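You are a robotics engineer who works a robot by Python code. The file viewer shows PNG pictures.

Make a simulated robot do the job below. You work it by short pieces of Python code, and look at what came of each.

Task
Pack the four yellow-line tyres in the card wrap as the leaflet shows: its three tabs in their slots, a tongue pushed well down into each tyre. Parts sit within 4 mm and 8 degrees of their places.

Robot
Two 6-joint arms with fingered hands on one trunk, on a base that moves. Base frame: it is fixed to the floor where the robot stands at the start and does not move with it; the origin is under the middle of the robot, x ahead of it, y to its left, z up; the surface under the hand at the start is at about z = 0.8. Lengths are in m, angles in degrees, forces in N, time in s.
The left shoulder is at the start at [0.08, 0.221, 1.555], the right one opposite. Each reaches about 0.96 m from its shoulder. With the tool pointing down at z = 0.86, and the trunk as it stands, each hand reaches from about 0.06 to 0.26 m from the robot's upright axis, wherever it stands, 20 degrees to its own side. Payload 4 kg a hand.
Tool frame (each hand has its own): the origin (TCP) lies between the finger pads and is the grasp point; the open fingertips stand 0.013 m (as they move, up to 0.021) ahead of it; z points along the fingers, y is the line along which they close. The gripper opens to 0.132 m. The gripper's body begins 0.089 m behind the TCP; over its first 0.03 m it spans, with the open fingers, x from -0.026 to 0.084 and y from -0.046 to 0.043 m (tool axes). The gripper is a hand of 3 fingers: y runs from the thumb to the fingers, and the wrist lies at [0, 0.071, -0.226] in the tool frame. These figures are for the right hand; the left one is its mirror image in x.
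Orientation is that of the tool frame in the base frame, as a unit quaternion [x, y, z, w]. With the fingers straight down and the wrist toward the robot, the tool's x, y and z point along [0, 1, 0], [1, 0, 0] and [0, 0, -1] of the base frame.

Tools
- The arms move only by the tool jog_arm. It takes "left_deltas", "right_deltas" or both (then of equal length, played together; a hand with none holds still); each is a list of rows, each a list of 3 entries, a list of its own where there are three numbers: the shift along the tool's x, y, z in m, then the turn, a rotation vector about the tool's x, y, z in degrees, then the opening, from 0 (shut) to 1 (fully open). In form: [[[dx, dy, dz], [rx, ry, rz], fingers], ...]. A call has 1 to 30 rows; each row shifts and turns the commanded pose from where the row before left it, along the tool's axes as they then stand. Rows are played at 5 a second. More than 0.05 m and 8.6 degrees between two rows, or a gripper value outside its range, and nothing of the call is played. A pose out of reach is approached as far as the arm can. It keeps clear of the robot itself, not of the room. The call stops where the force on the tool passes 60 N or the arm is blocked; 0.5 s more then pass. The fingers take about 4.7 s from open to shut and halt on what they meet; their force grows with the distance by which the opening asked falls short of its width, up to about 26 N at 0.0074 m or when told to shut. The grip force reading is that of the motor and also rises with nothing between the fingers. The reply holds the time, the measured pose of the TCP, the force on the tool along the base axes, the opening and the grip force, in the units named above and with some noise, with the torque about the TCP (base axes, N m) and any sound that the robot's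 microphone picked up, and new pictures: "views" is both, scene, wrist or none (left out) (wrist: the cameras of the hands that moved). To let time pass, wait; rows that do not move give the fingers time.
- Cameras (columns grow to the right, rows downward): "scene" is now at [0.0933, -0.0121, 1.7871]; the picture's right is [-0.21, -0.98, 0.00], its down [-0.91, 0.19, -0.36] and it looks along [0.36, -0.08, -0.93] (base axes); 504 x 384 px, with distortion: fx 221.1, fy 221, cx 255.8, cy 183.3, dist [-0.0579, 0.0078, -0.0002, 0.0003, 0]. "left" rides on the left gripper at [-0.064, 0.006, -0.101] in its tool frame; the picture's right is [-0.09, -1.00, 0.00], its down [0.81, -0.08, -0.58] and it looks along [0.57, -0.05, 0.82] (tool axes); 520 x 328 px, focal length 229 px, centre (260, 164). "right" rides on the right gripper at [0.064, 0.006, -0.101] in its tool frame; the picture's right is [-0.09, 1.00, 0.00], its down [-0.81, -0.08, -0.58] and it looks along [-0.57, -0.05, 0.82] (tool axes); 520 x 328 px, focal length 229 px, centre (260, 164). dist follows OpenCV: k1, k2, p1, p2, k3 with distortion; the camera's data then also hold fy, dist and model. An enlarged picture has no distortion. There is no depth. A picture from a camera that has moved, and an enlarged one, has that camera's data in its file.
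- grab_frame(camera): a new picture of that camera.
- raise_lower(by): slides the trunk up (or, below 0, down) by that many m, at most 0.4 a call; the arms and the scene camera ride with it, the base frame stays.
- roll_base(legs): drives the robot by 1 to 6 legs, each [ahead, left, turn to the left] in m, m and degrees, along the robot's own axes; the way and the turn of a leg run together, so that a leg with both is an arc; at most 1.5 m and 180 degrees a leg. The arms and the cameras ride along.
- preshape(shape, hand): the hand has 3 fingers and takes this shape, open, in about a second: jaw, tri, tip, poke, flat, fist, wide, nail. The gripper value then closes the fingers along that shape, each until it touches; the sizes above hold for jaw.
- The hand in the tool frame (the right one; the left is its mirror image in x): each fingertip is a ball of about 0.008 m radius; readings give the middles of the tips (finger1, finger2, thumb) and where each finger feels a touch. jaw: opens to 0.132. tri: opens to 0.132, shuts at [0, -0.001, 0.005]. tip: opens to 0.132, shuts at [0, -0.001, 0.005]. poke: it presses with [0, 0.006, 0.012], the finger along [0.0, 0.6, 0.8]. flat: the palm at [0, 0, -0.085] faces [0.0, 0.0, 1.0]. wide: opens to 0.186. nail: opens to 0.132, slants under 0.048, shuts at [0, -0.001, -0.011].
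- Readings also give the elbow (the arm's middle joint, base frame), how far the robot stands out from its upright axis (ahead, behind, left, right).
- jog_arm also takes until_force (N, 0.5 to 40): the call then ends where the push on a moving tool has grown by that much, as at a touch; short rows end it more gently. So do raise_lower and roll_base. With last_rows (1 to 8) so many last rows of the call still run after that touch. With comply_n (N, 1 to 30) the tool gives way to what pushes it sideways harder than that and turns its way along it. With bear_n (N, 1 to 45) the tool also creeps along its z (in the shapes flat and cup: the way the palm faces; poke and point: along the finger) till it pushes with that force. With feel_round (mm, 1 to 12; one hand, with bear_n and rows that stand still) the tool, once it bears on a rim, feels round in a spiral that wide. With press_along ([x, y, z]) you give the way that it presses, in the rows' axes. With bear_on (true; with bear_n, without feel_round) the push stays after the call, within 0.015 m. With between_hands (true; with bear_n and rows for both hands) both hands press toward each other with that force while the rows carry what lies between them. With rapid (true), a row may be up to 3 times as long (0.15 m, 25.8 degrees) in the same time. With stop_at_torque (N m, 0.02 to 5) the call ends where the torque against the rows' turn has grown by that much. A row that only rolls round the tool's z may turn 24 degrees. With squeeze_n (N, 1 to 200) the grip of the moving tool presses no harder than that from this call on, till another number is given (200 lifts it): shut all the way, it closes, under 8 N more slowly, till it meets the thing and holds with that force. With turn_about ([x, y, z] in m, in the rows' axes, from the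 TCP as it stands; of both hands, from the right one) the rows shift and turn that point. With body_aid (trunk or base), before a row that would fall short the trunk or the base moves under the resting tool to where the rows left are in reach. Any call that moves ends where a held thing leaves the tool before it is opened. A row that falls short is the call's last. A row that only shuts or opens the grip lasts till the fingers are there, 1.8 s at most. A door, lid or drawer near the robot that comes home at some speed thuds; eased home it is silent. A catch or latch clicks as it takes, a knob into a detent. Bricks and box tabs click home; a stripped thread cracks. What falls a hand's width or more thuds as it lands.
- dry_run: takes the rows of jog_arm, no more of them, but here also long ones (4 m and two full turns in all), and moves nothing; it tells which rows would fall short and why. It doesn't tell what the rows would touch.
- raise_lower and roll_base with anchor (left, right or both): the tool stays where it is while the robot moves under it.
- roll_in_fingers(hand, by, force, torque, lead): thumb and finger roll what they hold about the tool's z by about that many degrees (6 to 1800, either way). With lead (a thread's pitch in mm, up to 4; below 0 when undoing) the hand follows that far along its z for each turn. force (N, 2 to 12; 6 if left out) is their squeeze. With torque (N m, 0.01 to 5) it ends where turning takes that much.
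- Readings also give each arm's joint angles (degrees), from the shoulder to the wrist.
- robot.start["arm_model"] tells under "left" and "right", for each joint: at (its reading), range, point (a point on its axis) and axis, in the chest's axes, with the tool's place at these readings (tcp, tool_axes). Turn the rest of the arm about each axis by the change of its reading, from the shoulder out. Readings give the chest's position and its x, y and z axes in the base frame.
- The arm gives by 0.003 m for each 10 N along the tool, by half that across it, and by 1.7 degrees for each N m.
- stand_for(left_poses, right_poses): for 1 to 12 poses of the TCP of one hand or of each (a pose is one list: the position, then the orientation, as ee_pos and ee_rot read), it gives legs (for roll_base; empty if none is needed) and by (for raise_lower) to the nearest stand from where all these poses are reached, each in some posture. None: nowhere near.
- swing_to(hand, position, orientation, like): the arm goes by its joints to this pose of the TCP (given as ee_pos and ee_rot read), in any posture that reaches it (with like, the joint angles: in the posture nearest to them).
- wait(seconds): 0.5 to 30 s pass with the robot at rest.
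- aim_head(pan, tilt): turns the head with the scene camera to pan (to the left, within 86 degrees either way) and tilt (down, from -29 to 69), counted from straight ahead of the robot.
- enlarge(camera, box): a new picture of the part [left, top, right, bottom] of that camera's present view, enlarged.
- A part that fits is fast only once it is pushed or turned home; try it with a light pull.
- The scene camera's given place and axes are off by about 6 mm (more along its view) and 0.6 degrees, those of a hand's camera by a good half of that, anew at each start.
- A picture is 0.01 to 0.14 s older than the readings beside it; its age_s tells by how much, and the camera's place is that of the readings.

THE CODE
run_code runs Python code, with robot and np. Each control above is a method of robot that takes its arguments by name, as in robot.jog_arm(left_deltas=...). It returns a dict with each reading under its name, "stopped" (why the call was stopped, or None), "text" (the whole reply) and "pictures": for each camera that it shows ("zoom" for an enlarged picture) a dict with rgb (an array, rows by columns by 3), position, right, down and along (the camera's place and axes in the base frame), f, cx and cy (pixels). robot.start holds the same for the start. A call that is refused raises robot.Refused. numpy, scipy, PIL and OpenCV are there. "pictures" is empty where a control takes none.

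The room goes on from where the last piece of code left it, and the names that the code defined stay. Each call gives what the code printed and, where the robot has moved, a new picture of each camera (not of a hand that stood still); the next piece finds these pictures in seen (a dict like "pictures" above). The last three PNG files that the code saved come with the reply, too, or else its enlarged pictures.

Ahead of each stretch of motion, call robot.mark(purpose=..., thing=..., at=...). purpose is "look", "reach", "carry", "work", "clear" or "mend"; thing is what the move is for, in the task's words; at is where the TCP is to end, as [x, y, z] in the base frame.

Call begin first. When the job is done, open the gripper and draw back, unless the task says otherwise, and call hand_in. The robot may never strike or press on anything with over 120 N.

Request:
begin()

```text
The code runs in /workdir/runs/start0.
time_s: 0.0
left_ee_pos: [0.5674, 0.3986, 0.9418]
left_ee_rot: [0.707, 0.708, -0.001, -0.001]
left_contact_force: [0.1, -0.3, 0.7]
left_ft_torque: [0.01, -0.04, 0.0]
left_finger_gap: 0.1321
left_gripper_force: 0.0
left_shape: jaw
left_fingertips: [[-0.0126, 0.0743, 0.0052], [0.0126, 0.0739, 0.0053], [-0.0003, -0.0747, 0.0038]]
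left_joint angles: [17.8, 37.3, 0.0, 40.5, -12.5, -115.7, -19.3]
left_elbow: [0.3263, 0.2998, 1.2816]
right_ee_pos: [0.5694, -0.3975, 0.9433]
right_ee_rot: [0.707, 0.707, -0.001, -0.002]
right_contact_force: [-0.3, 0.8, 0.0]
right_ft_torque: [0.02, 0.01, -0.02]
right_finger_gap: 0.1319
right_gripper_force: 0.0
right_shape: jaw
right_fingertips: [[0.0124, 0.0746, 0.0045], [-0.0119, 0.074, 0.0046], [0.0006, -0.0752, 0.004]]
right_joint angles: [17.8, 37.2, 0.0, 40.6, -12.5, -115.8, -19.3]
right_elbow: [0.327, -0.3002, 1.2798]
trunk travel left (down, up): [-0.808, 0.032]
robot x, y, heading: [-0.0027, 0.0015, -0.0]
stands out: [0.703, 0.29, 0.448, 0.448]
chest position: [0.0049, -0.0002, 1.5541]
chest axes: [[1.0, 0.0, -0.0034], [0.0, 1.0, 0.0], [0.0034, 0.0, 1.0]]
head pan, tilt: [-12.0, 68.4]
at 0 s; pictures: scene, right, left
```

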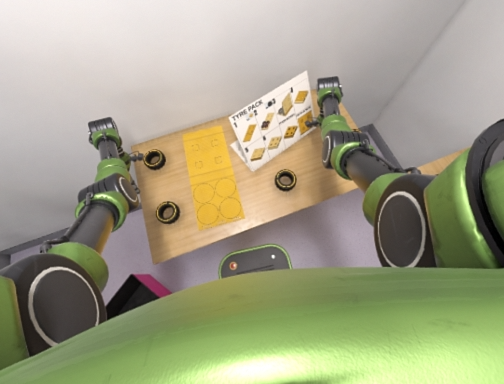

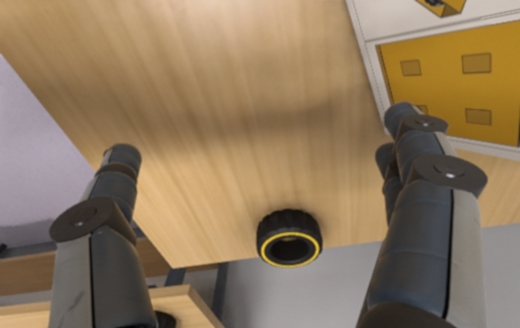

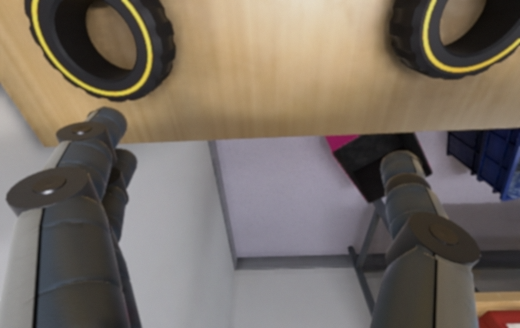

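```python
from PIL import Image
import cv2
def save(p,name):
    Image.fromarray(p['rgb']).save(name)
r=robot.enlarge(camera='scene',box=[222,62,330,176]); print(r['text']); save(r['pictures']['zoom'],'a.png')
r=robot.enlarge(camera='scene',box=[160,115,270,235]); save(r['pictures']['zoom'],'b.png')
print(r['pictures']['zoom'].keys(), r['pictures']['zoom']['rgb'].shape)
print(robot.start.keys()); print(robot.start['arm_model'])
```

```text
3.27 times; it has an f, cx and cy of its own
dict_keys(['position', 'right', 'down', 'along', 'f', 'cx', 'cy', 'age_s', 'rgb']) (383, 504, 3)
dict_keys(['stopped', 'text', 'time_s', 'left_ee_pos', 'left_ee_rot', 'left_contact_force', 'left_ft_torque', 'left_finger_gap', 'left_gripper_force', 'left_shape', 'left_fingertips', 'left_joint angles', 'left_elbow', 'right_ee_pos', 'right_ee_rot', 'right_contact_force', 'right_ft_torque', 'right_finger_gap', 'right_gripper_force', 'right_shape', 'right_fingertips', 'right_joint angles', 'right_elbow', 'trunk travel left (down, up)', 'robot x, y, heading', 'stands out', 'chest position', 'chest axes', 'head pan, tilt', 'pictures', 'arm_model'])
{'left': {'at': [17.76, 37.27, 0.0, 40.48, -12.53, -115.71, -19.31], 'range': [[-107.0, 107.0], [-66.0, 124.0], [0.0, 0.0], [2.0, 147.0], [-164.0, 164.0], [-115.0, 115.0], [-172.0, 172.0]], 'point': [[0.0744, 0.2208, 0.104], [0.0747, 0.2208, 0.0004], [0.1399, 0.2416, -0.0889], [0.3207, 0.2993, -0.2742], [0.4151, 0.3295, -0.3342], [0.6317, 0.3988, -0.3828], [0.587, 0.3988, -0.4367]], 'axis': [[-0.0034, 0.0, 1.0], [0.3051, -0.9523, 0.001], [0.0, 0.0, 0.0], [0.3051, -0.9523, 0.001], [-0.9313, -0.2981, 0.2091], [0.2547, -0.9437, -0.2111], [0.6385, 0.0001, 0.7696]], 'slides': [False, False, False, False, False, False, False], 'tcp': [0.5622, 0.3988, -0.6088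], 'tool_axes': [[-0.0002, 1.0, 0.0], [1.0, 0.0002, 0.0056], [0.0056, 0.0, -1.0]]}, 'right': {'at': [17.76, 37.25, 0.0, 40.57, -12.54, -115.78, -19.33], 'range': [[-107.0, 107.0], [-66.0, 124.0], [0.0, 0.0], [2.0, 147.0], [-164.0, 164.0], [-115.0, 115.0], [-172.0, 172.0]], 'point': [[0.0744, -0.2208, 0.104], [0.0747, -0.2208, 0.0004], [0.1399, -0.2416, -0.0889], [0.3206, -0.2993, -0.2743], [0.415, -0.3295, -0.3342], [0.6317, -0.3988, -0.3825], [0.587, -0.3988, -0.4364]], 'axis': [[0.0034, 0.0, -1.0], [-0.3051, -0.9523, -0.001], [0.0, 0.0, 0.0], [-0.3051, -0.9523, -0.001], [0.9316, -0.2982, -0.2079], [-0.2549, -0.9436, 0.2114], [-0.6385, 0.0, -0.7696]], 'slides': [False, False, False, False, False, False, False], 'tcp': [0.5623, -0.3988, -0.6085], 'tool_axes': [[0.0001, 1.0, 0.0], [1.0, -0.0001, 0.0056], [0.0056, 0.0, -1.0]]}}
at 0 s; pictures: a.png, b.png
```

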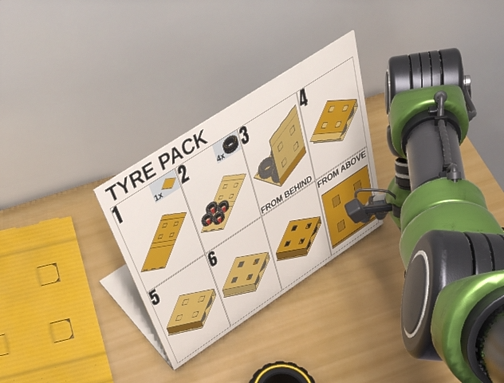

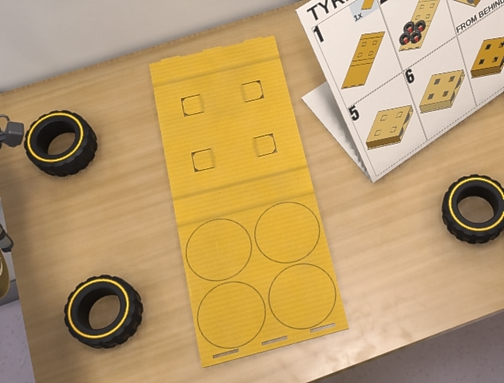

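```python
def Z(box,name=None,cam='scene',k=2):
    r=robot.enlarge(camera=cam,box=box); p=r['pictures']['zoom']
    if name:
        im=Image.fromarray(p['rgb']); im=im.resize((im.width*k,im.height*k),Image.LANCZOS); im.save(name)
    return p
Z([232,100,284,150],'a.png');Z([270,80,322,130],'b.png');Z([240,125,292,175],'c.png')
```

```text
at 0 s; pictures: a.png, b.png, c.png
```

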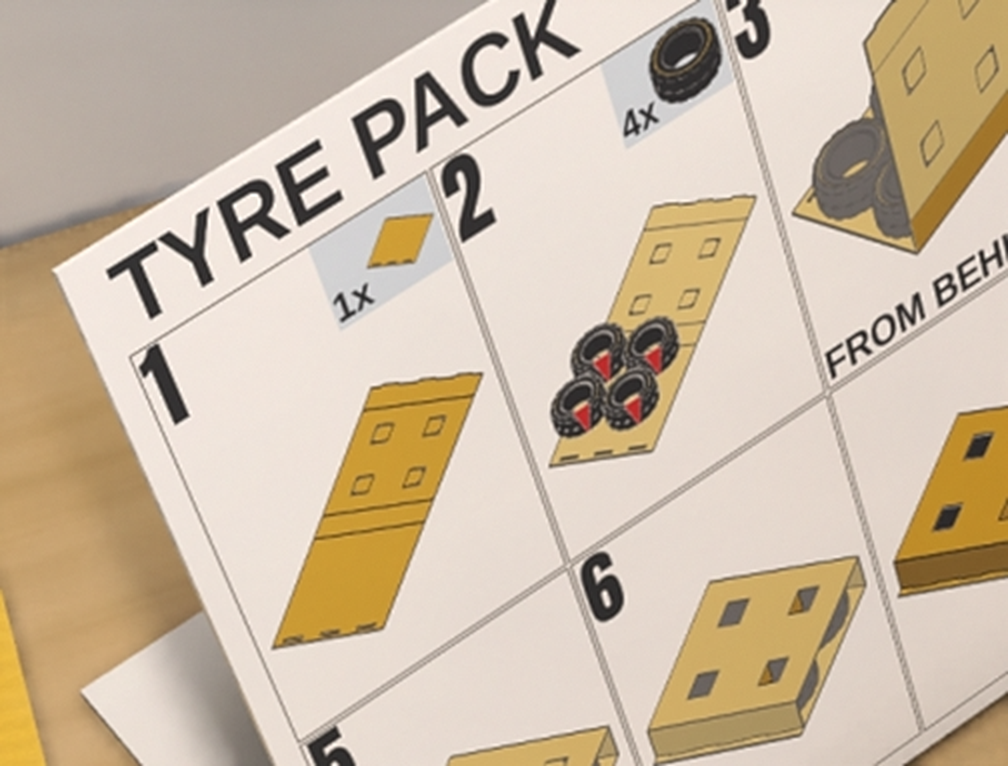

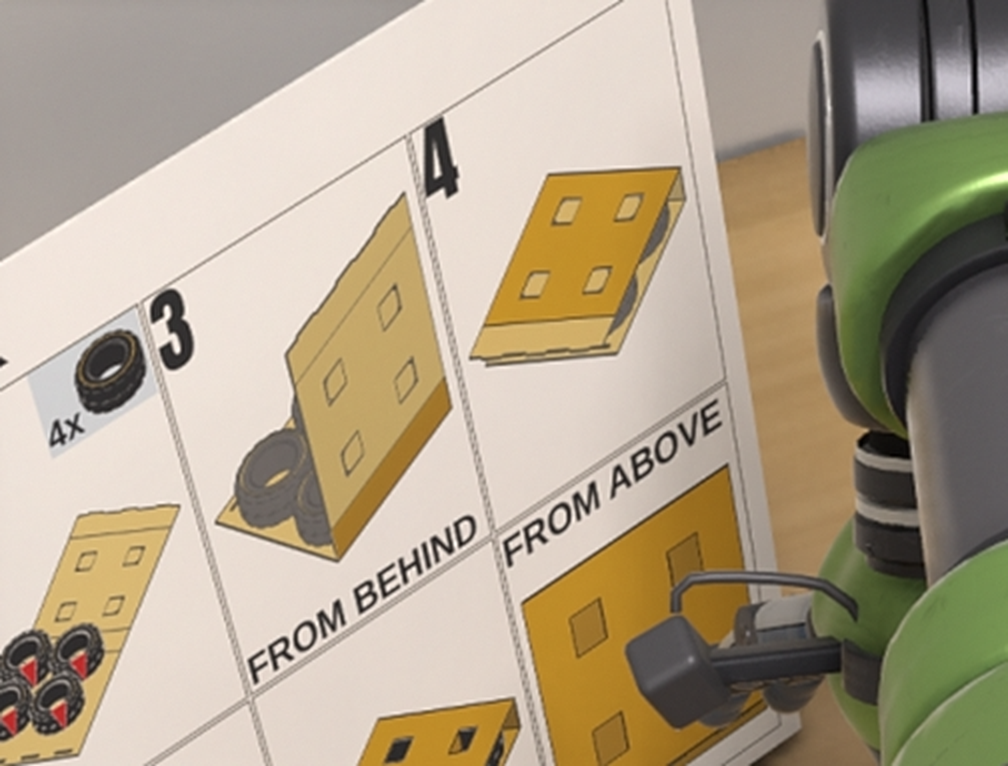

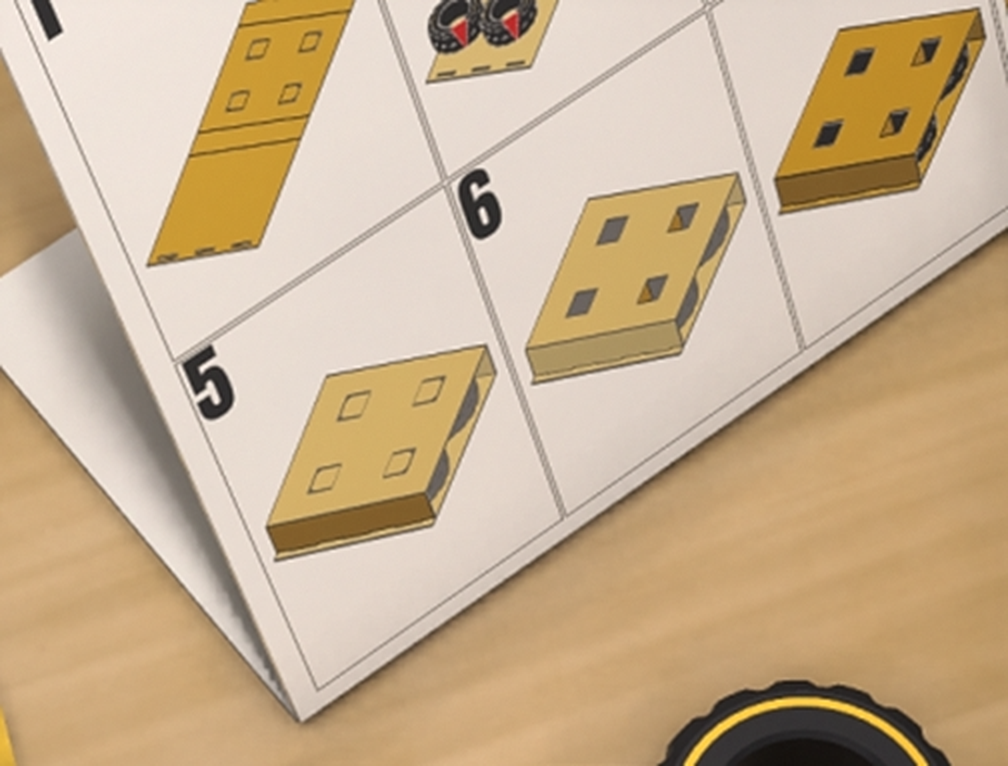

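```python
pA=Z([180,118,240,168],'a.png');pB=Z([186,155,246,200],'b.png');pC=Z([190,187,250,233],'c.png')
for p in (pA,pB,pC): print({k:v for k,v in p.items() if k!='rgb'})
for c in ('scene','left','right'): print(c,{k:v for k,v in robot.start['pictures'][c].items() if k!='rgb'})
```

```text
{'position': array([ 0.0933, -0.0121,  1.7871]), 'right': array([-2.072e-01, -9.783e-01,  7.000e-04]), 'down': array([-0.9111,  0.1927, -0.3644]), 'along': array([ 0.3564, -0.0761, -0.9312]), 'f': 1667.3, 'cx': 600.8, 'cy': 498.5, 'age_s': 0.02}
{'position': array([ 0.0933, -0.0121,  1.7871]), 'right': array([-2.072e-01, -9.783e-01,  7.000e-04]), 'down': array([-0.9111,  0.1927, -0.3644]), 'along': array([ 0.3564, -0.0761, -0.9312]), 'f': 1841.8, 'cx': 585.8, 'cy': 239.7, 'age_s': 0.02}
{'position': array([ 0.0933, -0.0121,  1.7871]), 'right': array([-2.072e-01, -9.783e-01,  7.000e-04]), 'down': array([-0.9111,  0.1927, -0.3644]), 'along': array([ 0.3564, -0.0761, -0.9312]), 'f': 1825.6, 'cx': 550.0, 'cy': -31.0, 'age_s': 0.02}
scene {'position': array([ 0.0933, -0.0121,  1.7871]), 'right': array([-2.072e-01, -9.783e-01,  7.000e-04]), 'down': array([-0.9111,  0.1927, -0.3644]), 'along': array([ 0.3564, -0.0761, -0.9312]), 'f': 221.1, 'cx': 255.8, 'cy': 183.3, 'fy': 221.0, 'dist': array([-0.0579,  0.0078, -0.0002,  0.0003,  0.    ]), 'model': 'radial', 'age_s': 0.02}
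left {'position': array([0.5751, 0.3338, 1.0433]), 'right': array([-9.956e-01, -9.410e-02,  8.000e-04]), 'down': array([-0.0766,  0.8153,  0.5738]), 'along': array([-0.0546,  0.5712, -0.819 ]), 'f': 229.0, 'cx': 260.0, 'cy': 164.0, 'age_s': 0.04}
right {'position': array([ 0.5734, -0.3365,  1.0443]), 'right': array([ 0.9957, -0.0923, -0.0017]), 'down': array([-0.0746, -0.8152,  0.5742]), 'along': array([-0.0544, -0.5716, -0.8187]), 'f': 229.0, 'cx': 260.0, 'cy': 164.0, 'age_s': 0.019}
at 0 s; pictures: a.png, b.png, c.png
```

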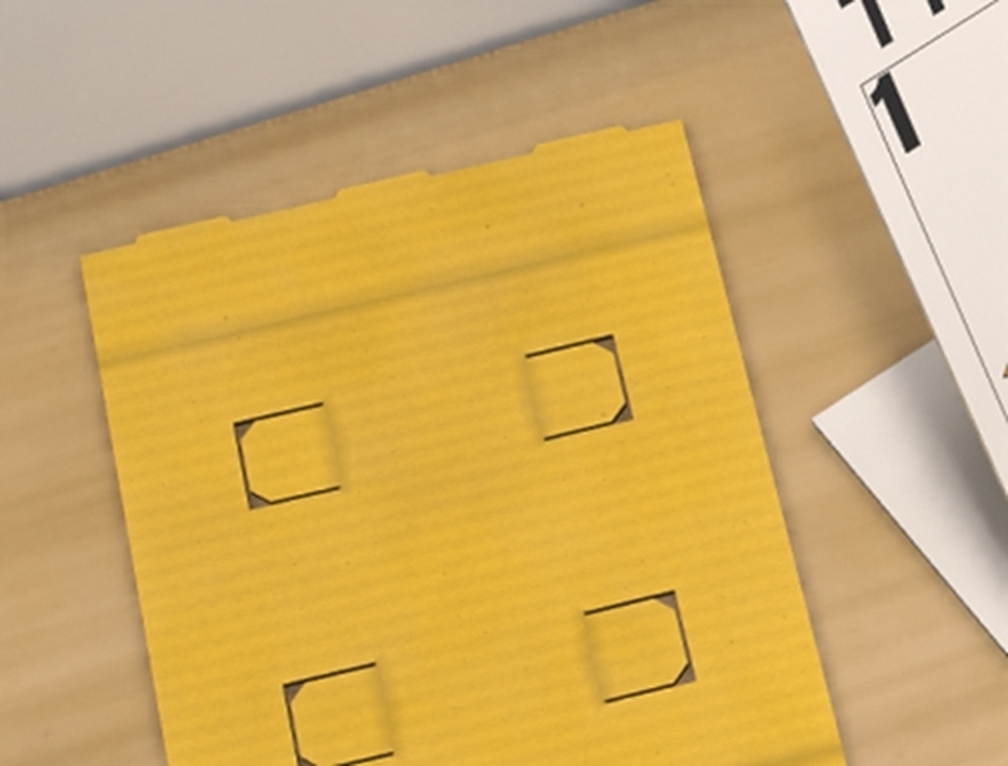

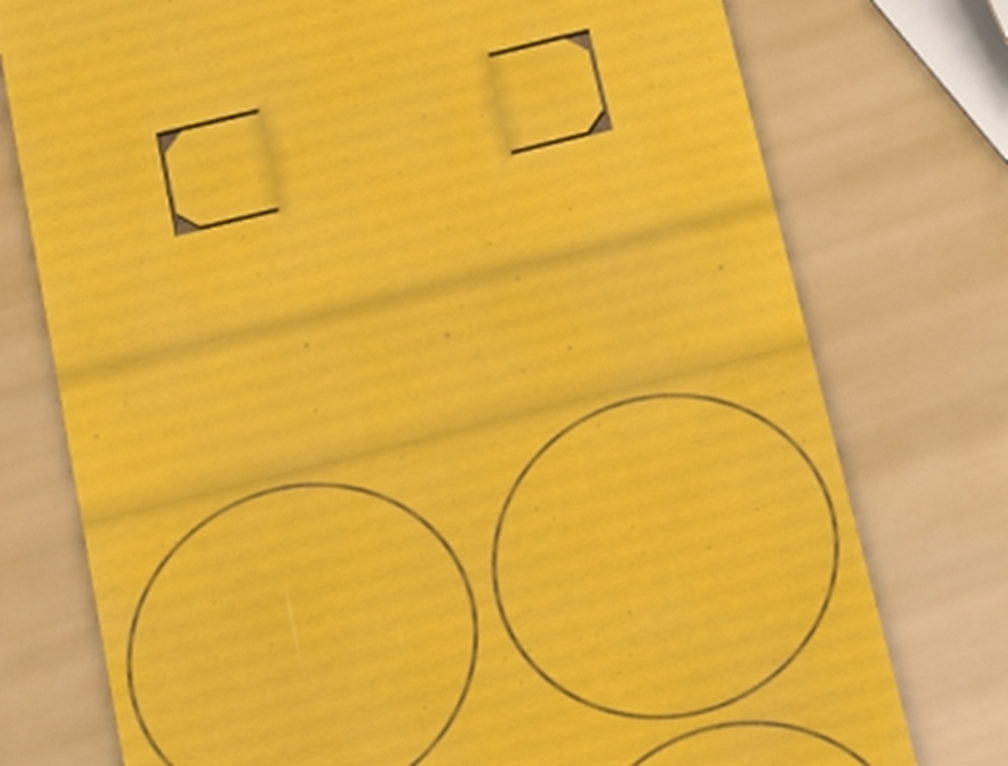

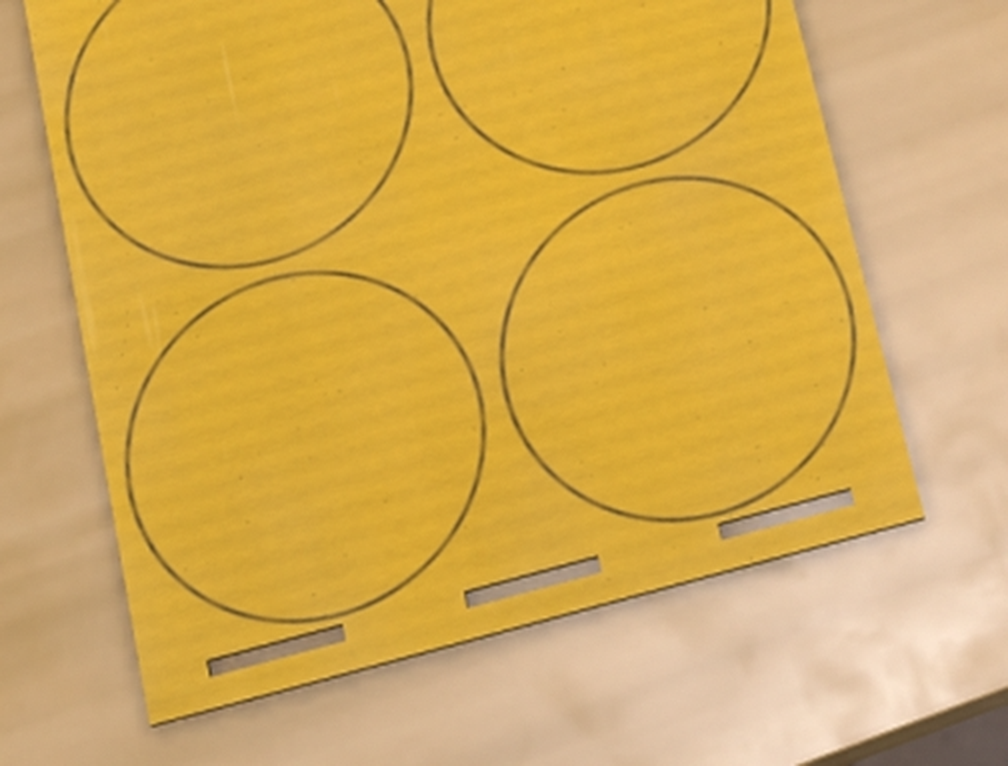

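```python
def ray(p,u,v):
    d=np.array(p['along'])+np.array(p['right'])*(u-p['cx'])/p['f']+np.array(p['down'])*(v-p['cy'])/p['f']
    return np.array(p['position']),d/np.linalg.norm(d)
def onz(p,u,v,z):
    o,d=ray(p,u,v); return o+d*(z-o[2])/d[2]
def onz2(p,u,v,z,k=2): return onz(p,(u+.5)/k-.5,(v+.5)/k-.5,z)
def proj(p,P):
    d=np.asarray(P)-p['position']; zc=d@p['along']
    return np.stack([p['cx']+p['f']*(d@p['right'])/zc,p['cy']+p['f']*(d@p['down'])/zc],-1)
np.set_printoptions(precision=4,suppress=True,linewidth=150)
pts={'A':(pA,dict(farL=(81,256),farR=(683,120),cr3L=(99,362),cr3R=(708,227),tab1a=(137,237),tab1b=(227,216),tab2a=(338,191),tab2b=(426,171),tab3a=(536,146),tab3b=(623,126),tFL1=(234,423),tFL2=(323,403),tFL3=(340,488),tFL4=(249,509),tFR1=(526,356),tFR2=(613,335),tFR3=(633,419),tFR4=(545,439))),
'B':(pB,dict(cr2L=(59,383),cr2R=(774,205),cr1L=(83,524),cr1R=(809,344),tNL1=(157,133),tNL2=(258,110),tNL3=(278,210),tNL4=(175,235),tNR1=(489,55),tNR2=(589,30),tNR3=(612,128),tNR4=(511,153))),
'C':(pC,dict(nearL=(151,725),nearR=(923,518),s1a=(207,661),s1b=(343,624),s1c=(345,639),s1d=(210,676),s2a=(465,592),s2b=(598,556),s2c=(600,571),s2d=(468,607),s3a=(719,524),s3b=(850,488),s3c=(853,503),s3d=(722,539)))}
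for k,(p,d) in pts.items():
    for n,(u,v) in d.items(): print(n,onz2(p,u,v,0.8))
pT1=Z([135,142,175,174],'a.png');pT2=Z([147,196,187,228],'b.png');pT3=Z([266,164,306,196],'c.png')
```

```text
farL [0.823  0.2316 0.8   ]
farR [0.8358 0.018  0.8   ]
cr3L [0.7788 0.2293 0.8   ]
cr3R [0.7897 0.0163 0.8   ]
tab1a [0.8268 0.2118 0.8   ]
tab1b [0.829  0.1802 0.8   ]
tab2a [0.8313 0.141  0.8   ]
tab2b [0.8332 0.1098 0.8   ]
tab3a [0.8357 0.0705 0.8   ]
tab3b [0.8377 0.0392 0.8   ]
tFL1 [0.745  0.1865 0.8   ]
tFL2 [0.7466 0.1559 0.8   ]
tFL3 [0.7123 0.154  0.8   ]
tFL4 [0.7106 0.185  0.8   ]
tFR1 [0.7508 0.0855 0.8   ]
tFR2 [0.753  0.0551 0.8   ]
tFR3 [0.7185 0.0532 0.8   ]
tFR4 [0.7169 0.0836 0.8   ]
cr2L [0.5676 0.2175 0.8   ]
cr2R [0.5811 0.0045 0.8   ]
cr1L [0.5224 0.2152 0.8   ]
cr1R [0.5347 0.0021 0.8   ]
tNL1 [0.6427 0.1808 0.8   ]
tNL2 [0.6441 0.1504 0.8   ]
tNL3 [0.6099 0.1486 0.8   ]
tNL4 [0.608  0.1793 0.8   ]
tNR1 [0.6482 0.0801 0.8   ]
tNR2 [0.6504 0.0494 0.8   ]
tNR3 [0.6162 0.0476 0.8   ]
tNR4 [0.6142 0.0783 0.8   ]
nearL [0.3025 0.2028 0.8   ]
nearR [ 0.3147 -0.0101  0.8   ]
s1a [0.3164 0.186  0.8   ]
s1b [0.3187 0.1489 0.8   ]
s1c [0.3146 0.1489 0.8   ]
s1d [0.3122 0.1857 0.8   ]
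s2a [0.3205 0.1153 0.8   ]
s2b [0.3228 0.0785 0.8   ]
s2c [0.3186 0.0786 0.8   ]
s2d [0.3163 0.1151 0.8   ]
s3a [0.3246 0.0448 0.8   ]
s3b [0.327  0.0079 0.8   ]
s3c [0.3228 0.0079 0.8   ]
s3d [0.3204 0.0447 0.8   ]
at 0 s; pictures: a.png, b.png, c.png
```

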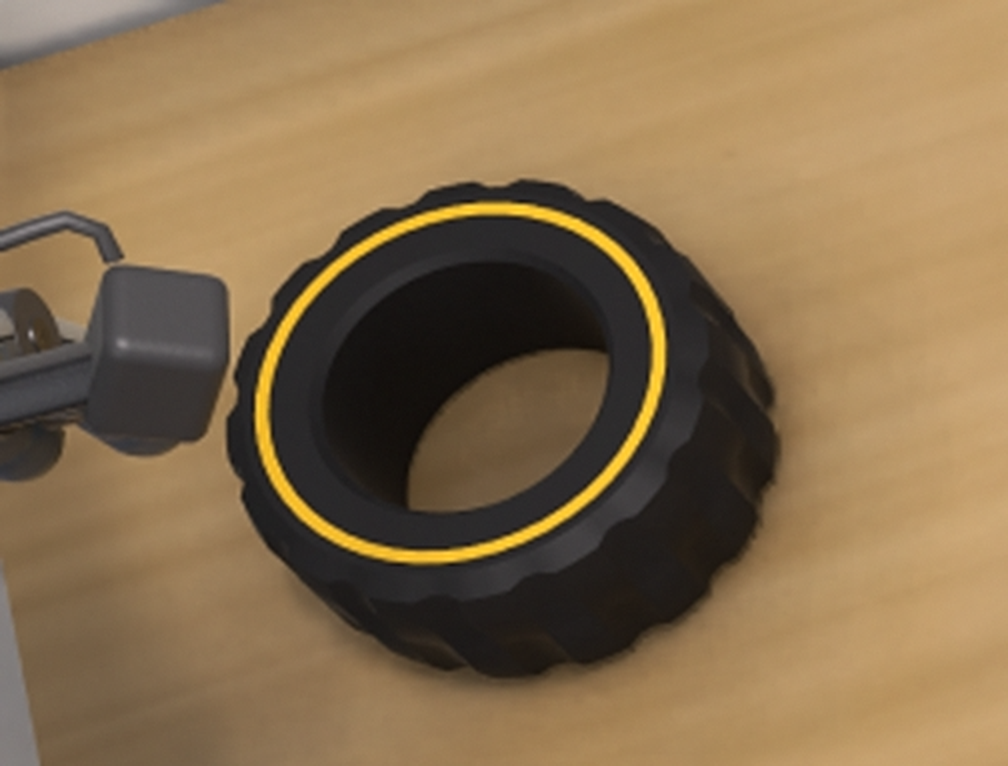

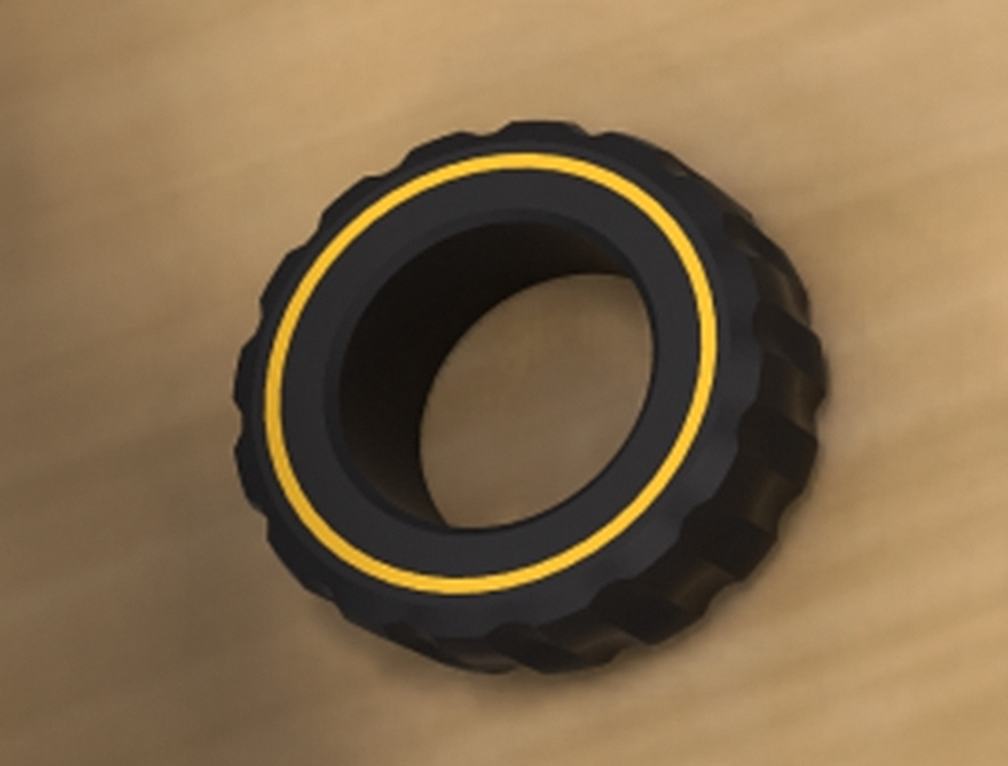

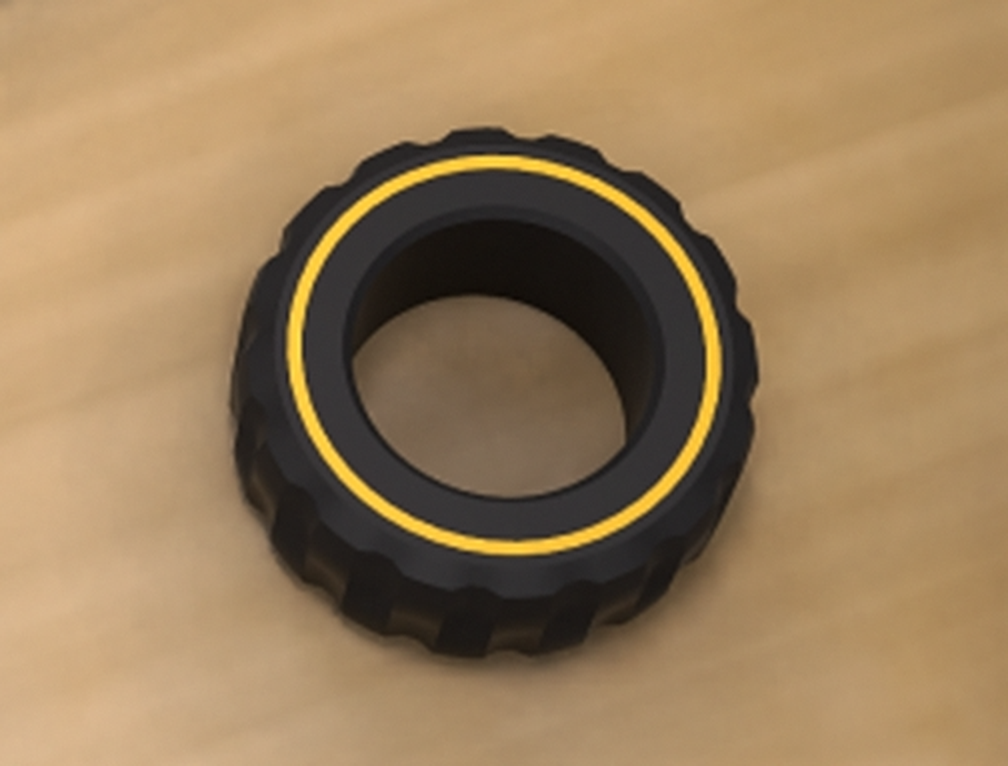

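```python
from scipy.optimize import least_squares
from scipy.spatial.transform import Rotation as R, Slerp
from scipy import ndimage as ndi
def ring_px(p,roi=None):
    rgb=p['rgb'].astype(float)
    hsv=cv2.cvtColor(p['rgb'],cv2.COLOR_RGB2HSV)
    V=hsv[...,2].astype(float)
    m=(hsv[...,0]>=17)&(hsv[...,0]<=35)&(hsv[...,1]>120)&(V>110)
    # thin bright line between dark
    op=ndi.grey_opening(V,size=(15,15))
    m&=(op<90)
    if roi is not None:
        mm=np.zeros_like(m); mm[roi[1]:roi[3],roi[0]:roi[2]]=1; m&=mm
    v,u=np.nonzero(m); return u,v
def backp(p,u,v,z):
    d=p['along'][None]+np.outer((u-p['cx'])/p['f'],p['right'])+np.outer((v-p['cy'])/p['f'],p['down'])
    return p['position']+d*((z-p['position'][2])/d[:,2])[:,None]
def fitc(P,c0=None):
    c=P[:,:2].mean(0) if c0 is None else c0
    f=lambda x:np.linalg.norm(P[:,:2]-x[:2],axis=1)-x[2]
    s=least_squares(f,[c[0],c[1],0.04],loss='cauchy',f_scale=0.001)
    return s.x,np.median(np.abs(s.fun))
L0=robot.grab_frame(camera='left')['pictures']['left'];R0=robot.grab_frame(camera='right')['pictures']['right']
for z in (0.82,0.83,0.84,0.85,0.86):
    print('z',z)
    for n,p,roi in (('T1',pT1,None),('T1L',L0,(0,0,200,110)),('T2',pT2,None),('T2L',L0,(380,0,520,90)),('T3',pT3,None),('T4R',R0,(250,220,330,275))):
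        u,v=ring_px(p,roi); print(' ',n,len(u),*fitc(backp(p,u,v,z)))
pT4=Z([240,200,340,280],'a.png',cam='right')
pL=Z([330,0,520,160],'b.png',cam='right')
pS=Z([100,60,420,300],'c.png')
```

```text
z 0.82
  T1 4202 [0.7034 0.3824 0.0413] 0.0008106702571459845
  T1L 1376 [0.7148 0.3736 0.0456] 0.0012274536324373801
  T2 5441 [0.4129 0.3332 0.0413] 0.000776327692908016
  T2L 773 [0.3923 0.3206 0.046 ] 0.0011201643394671904
  T3 4974 [ 0.4569 -0.2363  0.0416] 0.0008107649738249567
  T4R 296 [ 0.5903 -0.6688  0.0444] 0.001853046908638207
z 0.83
  T1 4202 [0.6971 0.3783 0.0409] 0.0008022936018687379
  T1L 1376 [0.7085 0.3718 0.0436] 0.0011721849640746775
  T2 5441 [0.4096 0.3297 0.0409] 0.0007681946175324902
  T2L 773 [0.4005 0.3212 0.044 ] 0.0010678868089301907
  T3 4974 [ 0.4531 -0.2339  0.0412] 0.000802380942854411
  T4R 296 [ 0.5895 -0.654   0.0424] 0.0017753723306373308
z 0.84
  T1 4202 [0.6908 0.3742 0.0405] 0.000793916005522418
  T1L 1376 [0.7023 0.37   0.0415] 0.0011168675611240367
  T2 5441 [0.4063 0.3261 0.0405] 0.0007601471159453324
  T2L 773 [0.4086 0.3218 0.0419] 0.0010191158698987235
  T3 4974 [ 0.4493 -0.2316  0.0407] 0.0007940003292601951
  T4R 296 [ 0.5888 -0.6392  0.0405] 0.0017003323109519367
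z 0.85
  T1 4202 [0.6845 0.3702 0.04  ] 0.0007855360803003461
  T1L 1376 [0.696  0.3683 0.0395] 0.0010610553481466348
  T2 5441 [0.403  0.3225 0.0401] 0.0007522109872557456
  T2L 773 [0.4168 0.3224 0.0399] 0.0009703208827088888
  T3 4974 [ 0.4456 -0.2293  0.0403] 0.0007856169447065346
  T4R 296 [ 0.588  -0.6244  0.0385] 0.0016184643687809468
z 0.86
  T1 4202 [0.6782 0.3661 0.0396] 0.0007771542856732615
  T1L 1376 [0.6898 0.3665 0.0374] 0.0010049901560707092
  T2 5441 [0.3997 0.319  0.0396] 0.0007441152415253657
  T2L 773 [0.425  0.3229 0.0378] 0.0009214499563319559
  T3 4974 [ 0.4418 -0.227   0.0399] 0.0007772341337206473
  T4R 296 [ 0.5873 -0.6096  0.0365] 0.001529580918450981
at 0 s; pictures: a.png, b.png, c.png
```

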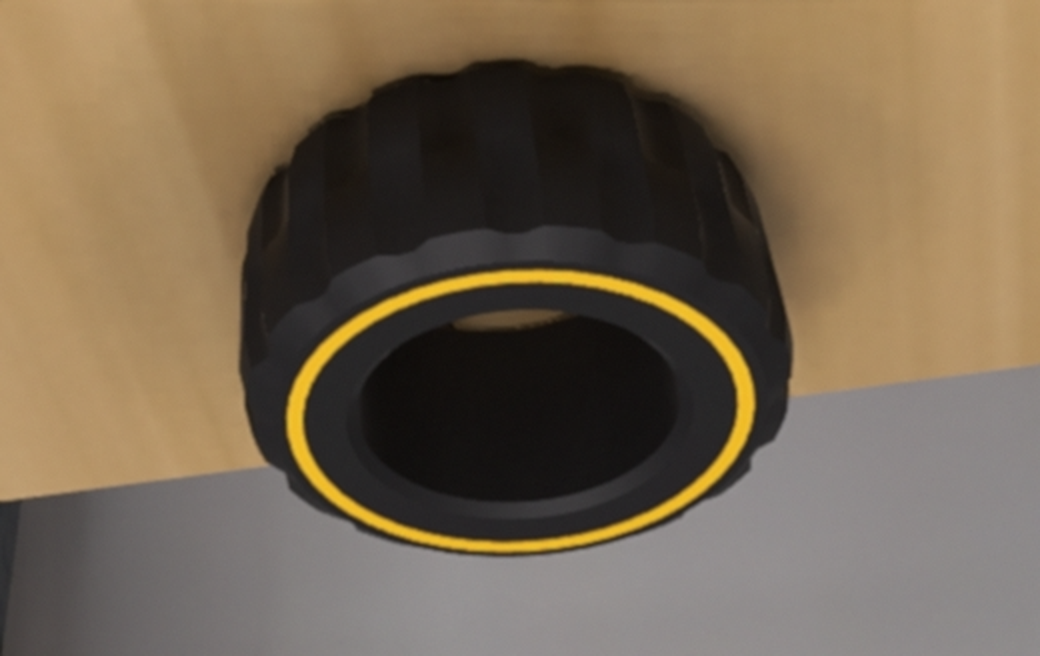

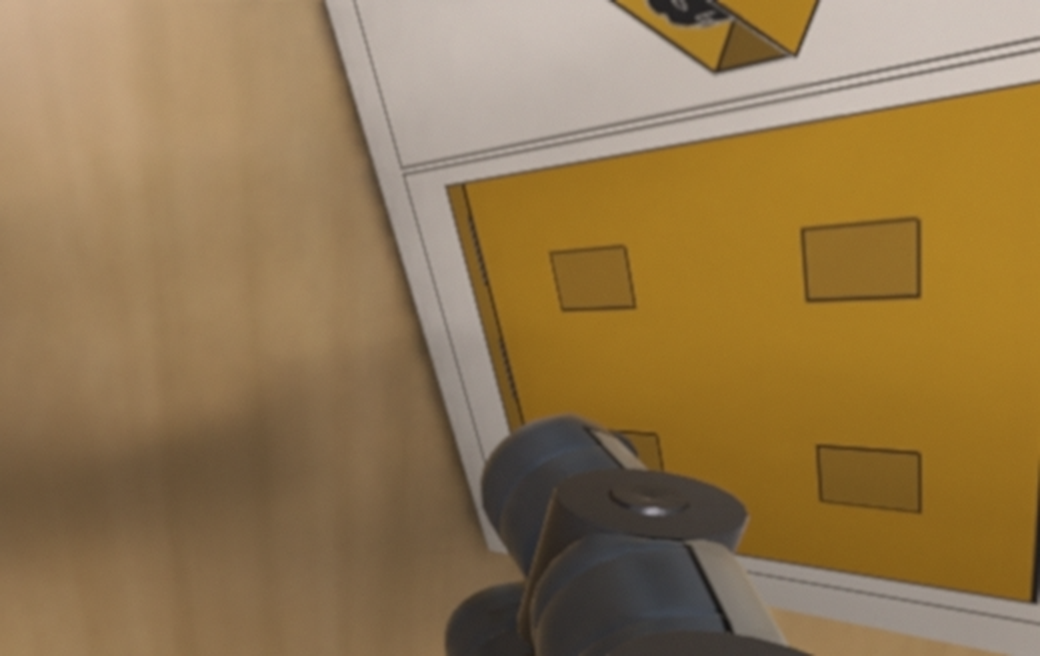

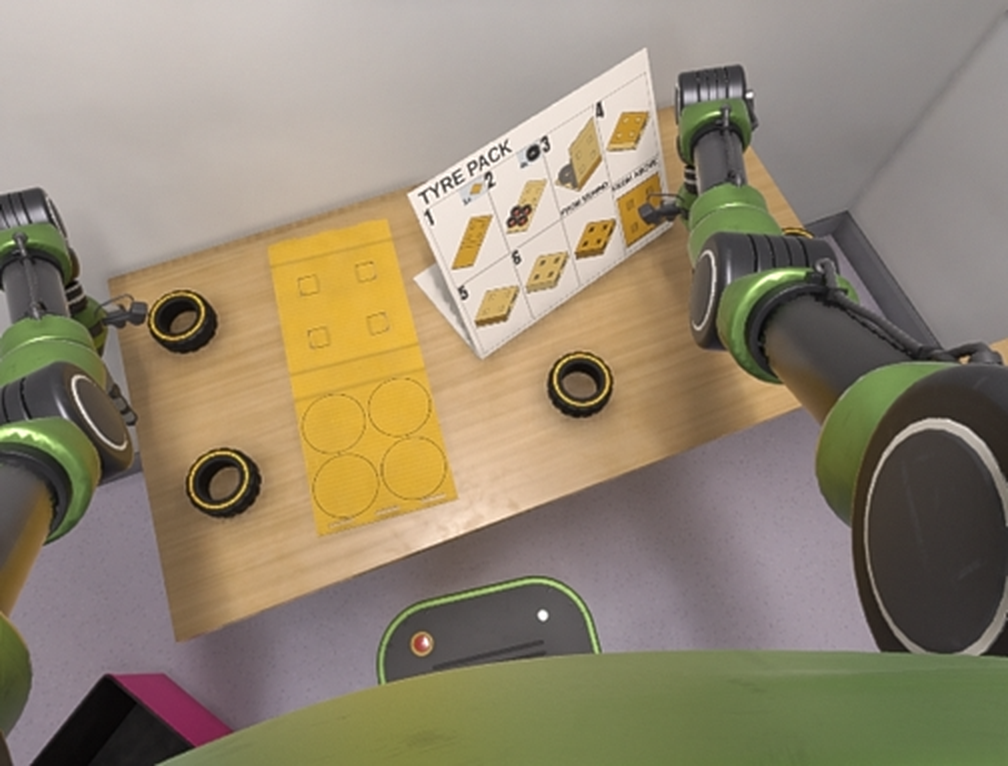

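```python
pf1=Z([40,90,170,200],'a.png',cam='left')
pf2=Z([350,130,480,240],'b.png',cam='left')
pf3=Z([200,112,240,144],'c.png')
for i in range(4):
    r=robot.grab_frame(camera='left'); print(r['text'], r.keys(), r['pictures']['left']['position'],r['pictures']['left']['along'])
for n,uv in dict(tFL=(108,278),tNL=(176,640),tfar2=(400,188),tnear2=(800,410),leafBL=(483,358),leafback=(414,276),leafBR=(672,232)).items(): print(n,onz2(pS,*uv,0.8))
```

```text
taken dict_keys(['stopped', 'text', 'taken', 'pictures']) [0.5751 0.3338 1.0433] [-0.0546  0.5712 -0.819 ]
taken dict_keys(['stopped', 'text', 'taken', 'pictures']) [0.5751 0.3338 1.0433] [-0.0546  0.5712 -0.819 ]
taken dict_keys(['stopped', 'text', 'taken', 'pictures']) [0.5751 0.3338 1.0433] [-0.0546  0.5712 -0.819 ]
taken dict_keys(['stopped', 'text', 'taken', 'pictures']) [0.5751 0.3338 1.0433] [-0.0546  0.5712 -0.819 ]
tFL [0.8149 0.5043 0.8   ]
tNL [0.2012 0.4127 0.8   ]
tfar2 [ 0.8977 -0.0147  0.8   ]
tnear2 [ 0.3428 -0.5657  0.8   ]
leafBL [ 0.5349 -0.0934  0.8   ]
leafback [ 0.7104 -0.009   0.8   ]
leafBR [ 0.7047 -0.4693  0.8   ]
at 0 s; pictures: a.png, b.png, c.png
```

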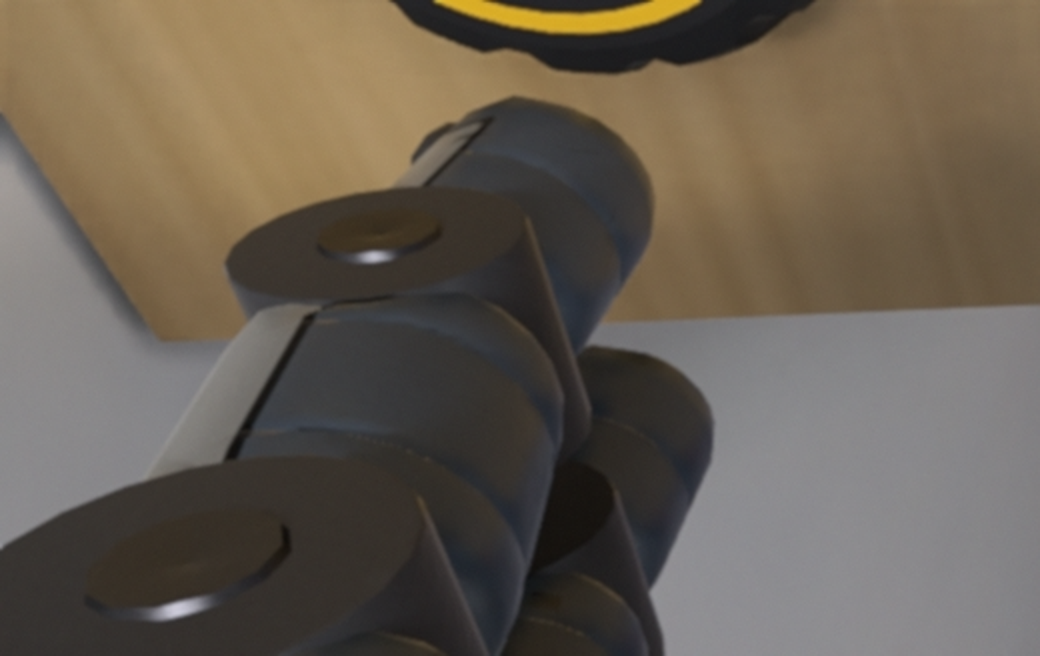

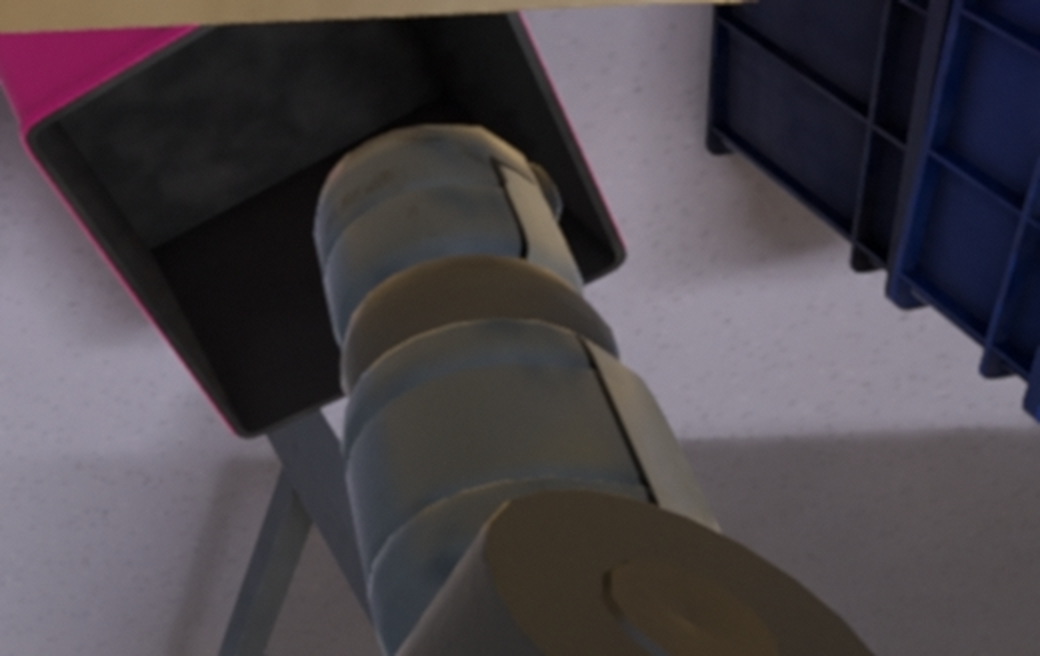

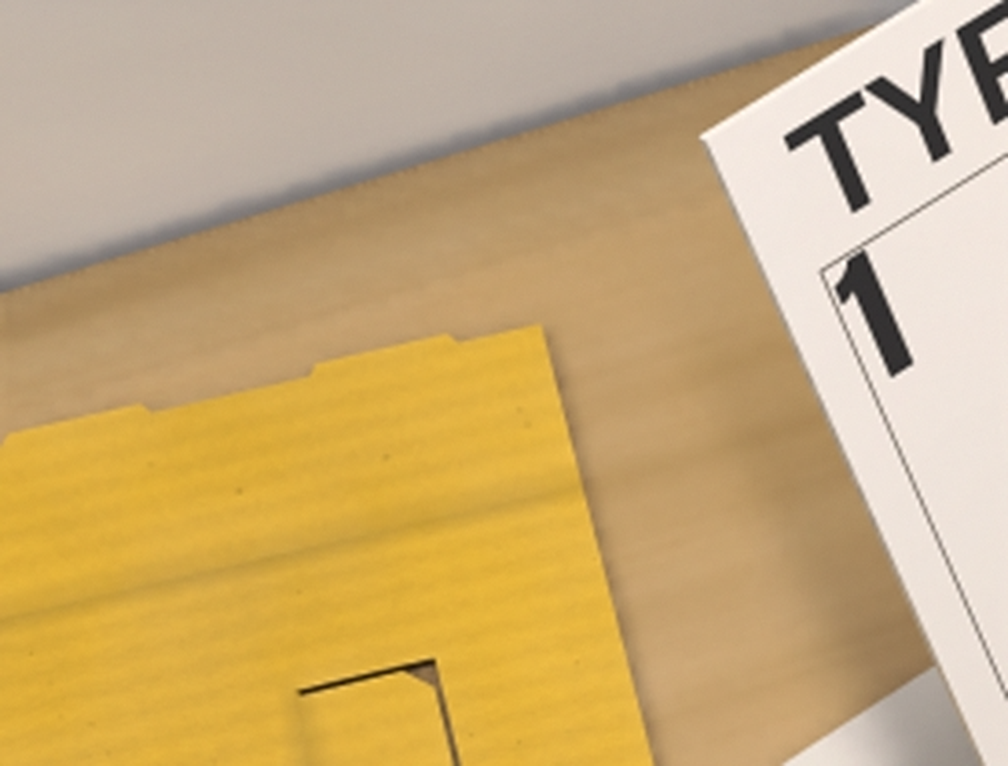

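```python
BL=onz2(pS,483,358,0.8);BR=onz2(pS,672,232,0.8);e=(BR-BL)/np.linalg.norm(BR-BL)
for B,uv in ((BL,(407,193)),(BR,(646,49))):
    o,d=ray(pS,uv[0]/2,uv[1]/2); t=((B-o)@e)/(d@e); print('leaf top',o+t*d,np.linalg.norm(o+t*d-B))
AM=robot.start['arm_model']
def fk(hand,q,chest):
    m=AM[hand]; T=np.eye(4); pts=[]
    for i in range(7):
        ax=np.array(m['axis'][i]); p=np.array(m['point'][i])
        pts.append((T@np.r_[p,1])[:3])
        if np.linalg.norm(ax)<.5: continue
        Rm=R.from_rotvec(ax/np.linalg.norm(ax)*np.radians(q[i]-m['at'][i])).as_matrix()
        A=np.eye(4);A[:3,:3]=Rm;A[:3,3]=p-Rm@p; T=T@A
    cp,cR=chest
    P=cp+cR@(T@np.r_[m['tcp'],1])[:3]; Rt=cR@T[:3,:3]@np.array(m['tool_axes']).T
    return P,Rt,[cp+cR@p for p in pts]
def chest_of(s): return np.array(s['chest position']),np.array(s['chest axes']).T
S=robot.start
for h in ('left','right'):
    P,Rt,pp=fk(h,S[h+'_joint angles'],chest_of(S)); print(P,S[h+'_ee_pos'],pp[3],pp[5])
IDX=[0,1,3,4,5,6]
def ik(hand,P,Rt,q0,chest):
    m=AM[hand]; lo=np.array([m['range'][i][0] for i in IDX]); hi=np.array([m['range'][i][1] for i in IDX])
    def full(x): q=np.zeros(7); q[IDX]=x; return q
    def f(x):
        p,r,_=fk(hand,full(x),chest); return np.r_[(p-P)*1000,np.degrees(R.from_matrix(Rt.T@r).as_rotvec())*3]
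    s=least_squares(f,np.clip(np.array(q0,float)[IDX],lo+.01,hi-.01),bounds=(lo,hi),max_nfev=40)
    return full(s.x),np.linalg.norm(s.fun)
def Rdown(psi):
    y=np.array([np.cos(np.radians(psi)),np.sin(np.radians(psi)),0]); z=np.array([0,0,-1.]); return np.stack([np.cross(y,z),y,z],1)
pD=Z([186,170,252,230],'a.png')
def line_px(p,thr=25,size=7):
    g=p['rgb'][...,0].astype(float); cl=ndi.grey_closing(g,size=(size,size))
    v,u=np.nonzero((cl-g)>thr); return u,v
u,v=line_px(pD); P=backp(pD,u,v,0.802)
C0={}
for n,c in dict(FL=(0.47,0.157),FR=(0.477,0.055),NL=(0.368,0.151),NR=(0.375,0.049)).items():
    c=np.array(c)
    for it in range(3):
        m=np.abs(np.linalg.norm(P[:,:2]-c,axis=1)-0.049)<(0.005 if it==0 else 0.002); x,e_=fitc(P[m],c); c=x[:2]
    C0[n]=x; print(n,x,e_,m.sum())
```

```text
leaf top [ 0.6914 -0.0227  1.0393] 0.2946353801137407
leaf top [ 0.8481 -0.4045  1.069 ] 0.3116337580768308
[0.5654 0.399  0.9437] [0.5674, 0.3986, 0.9418] [0.3248 0.2993 1.2789] [0.6354 0.3991 1.1696]
[ 0.5646 -0.3991  0.9434] [0.5694, -0.3975, 0.9433] [ 0.3243 -0.2996  1.2785] [ 0.6349 -0.3993  1.1691]
FL [0.4725 0.1577 0.0488] 0.00047322608946284705 970
FR [0.4787 0.053  0.0488] 0.0004671031986916638 958
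NL [0.37   0.152  0.0488] 0.0004586333032661552 1067
NR [0.3761 0.0473 0.0488] 0.000467488230182736 1063
at 0 s; pictures: a.png
```

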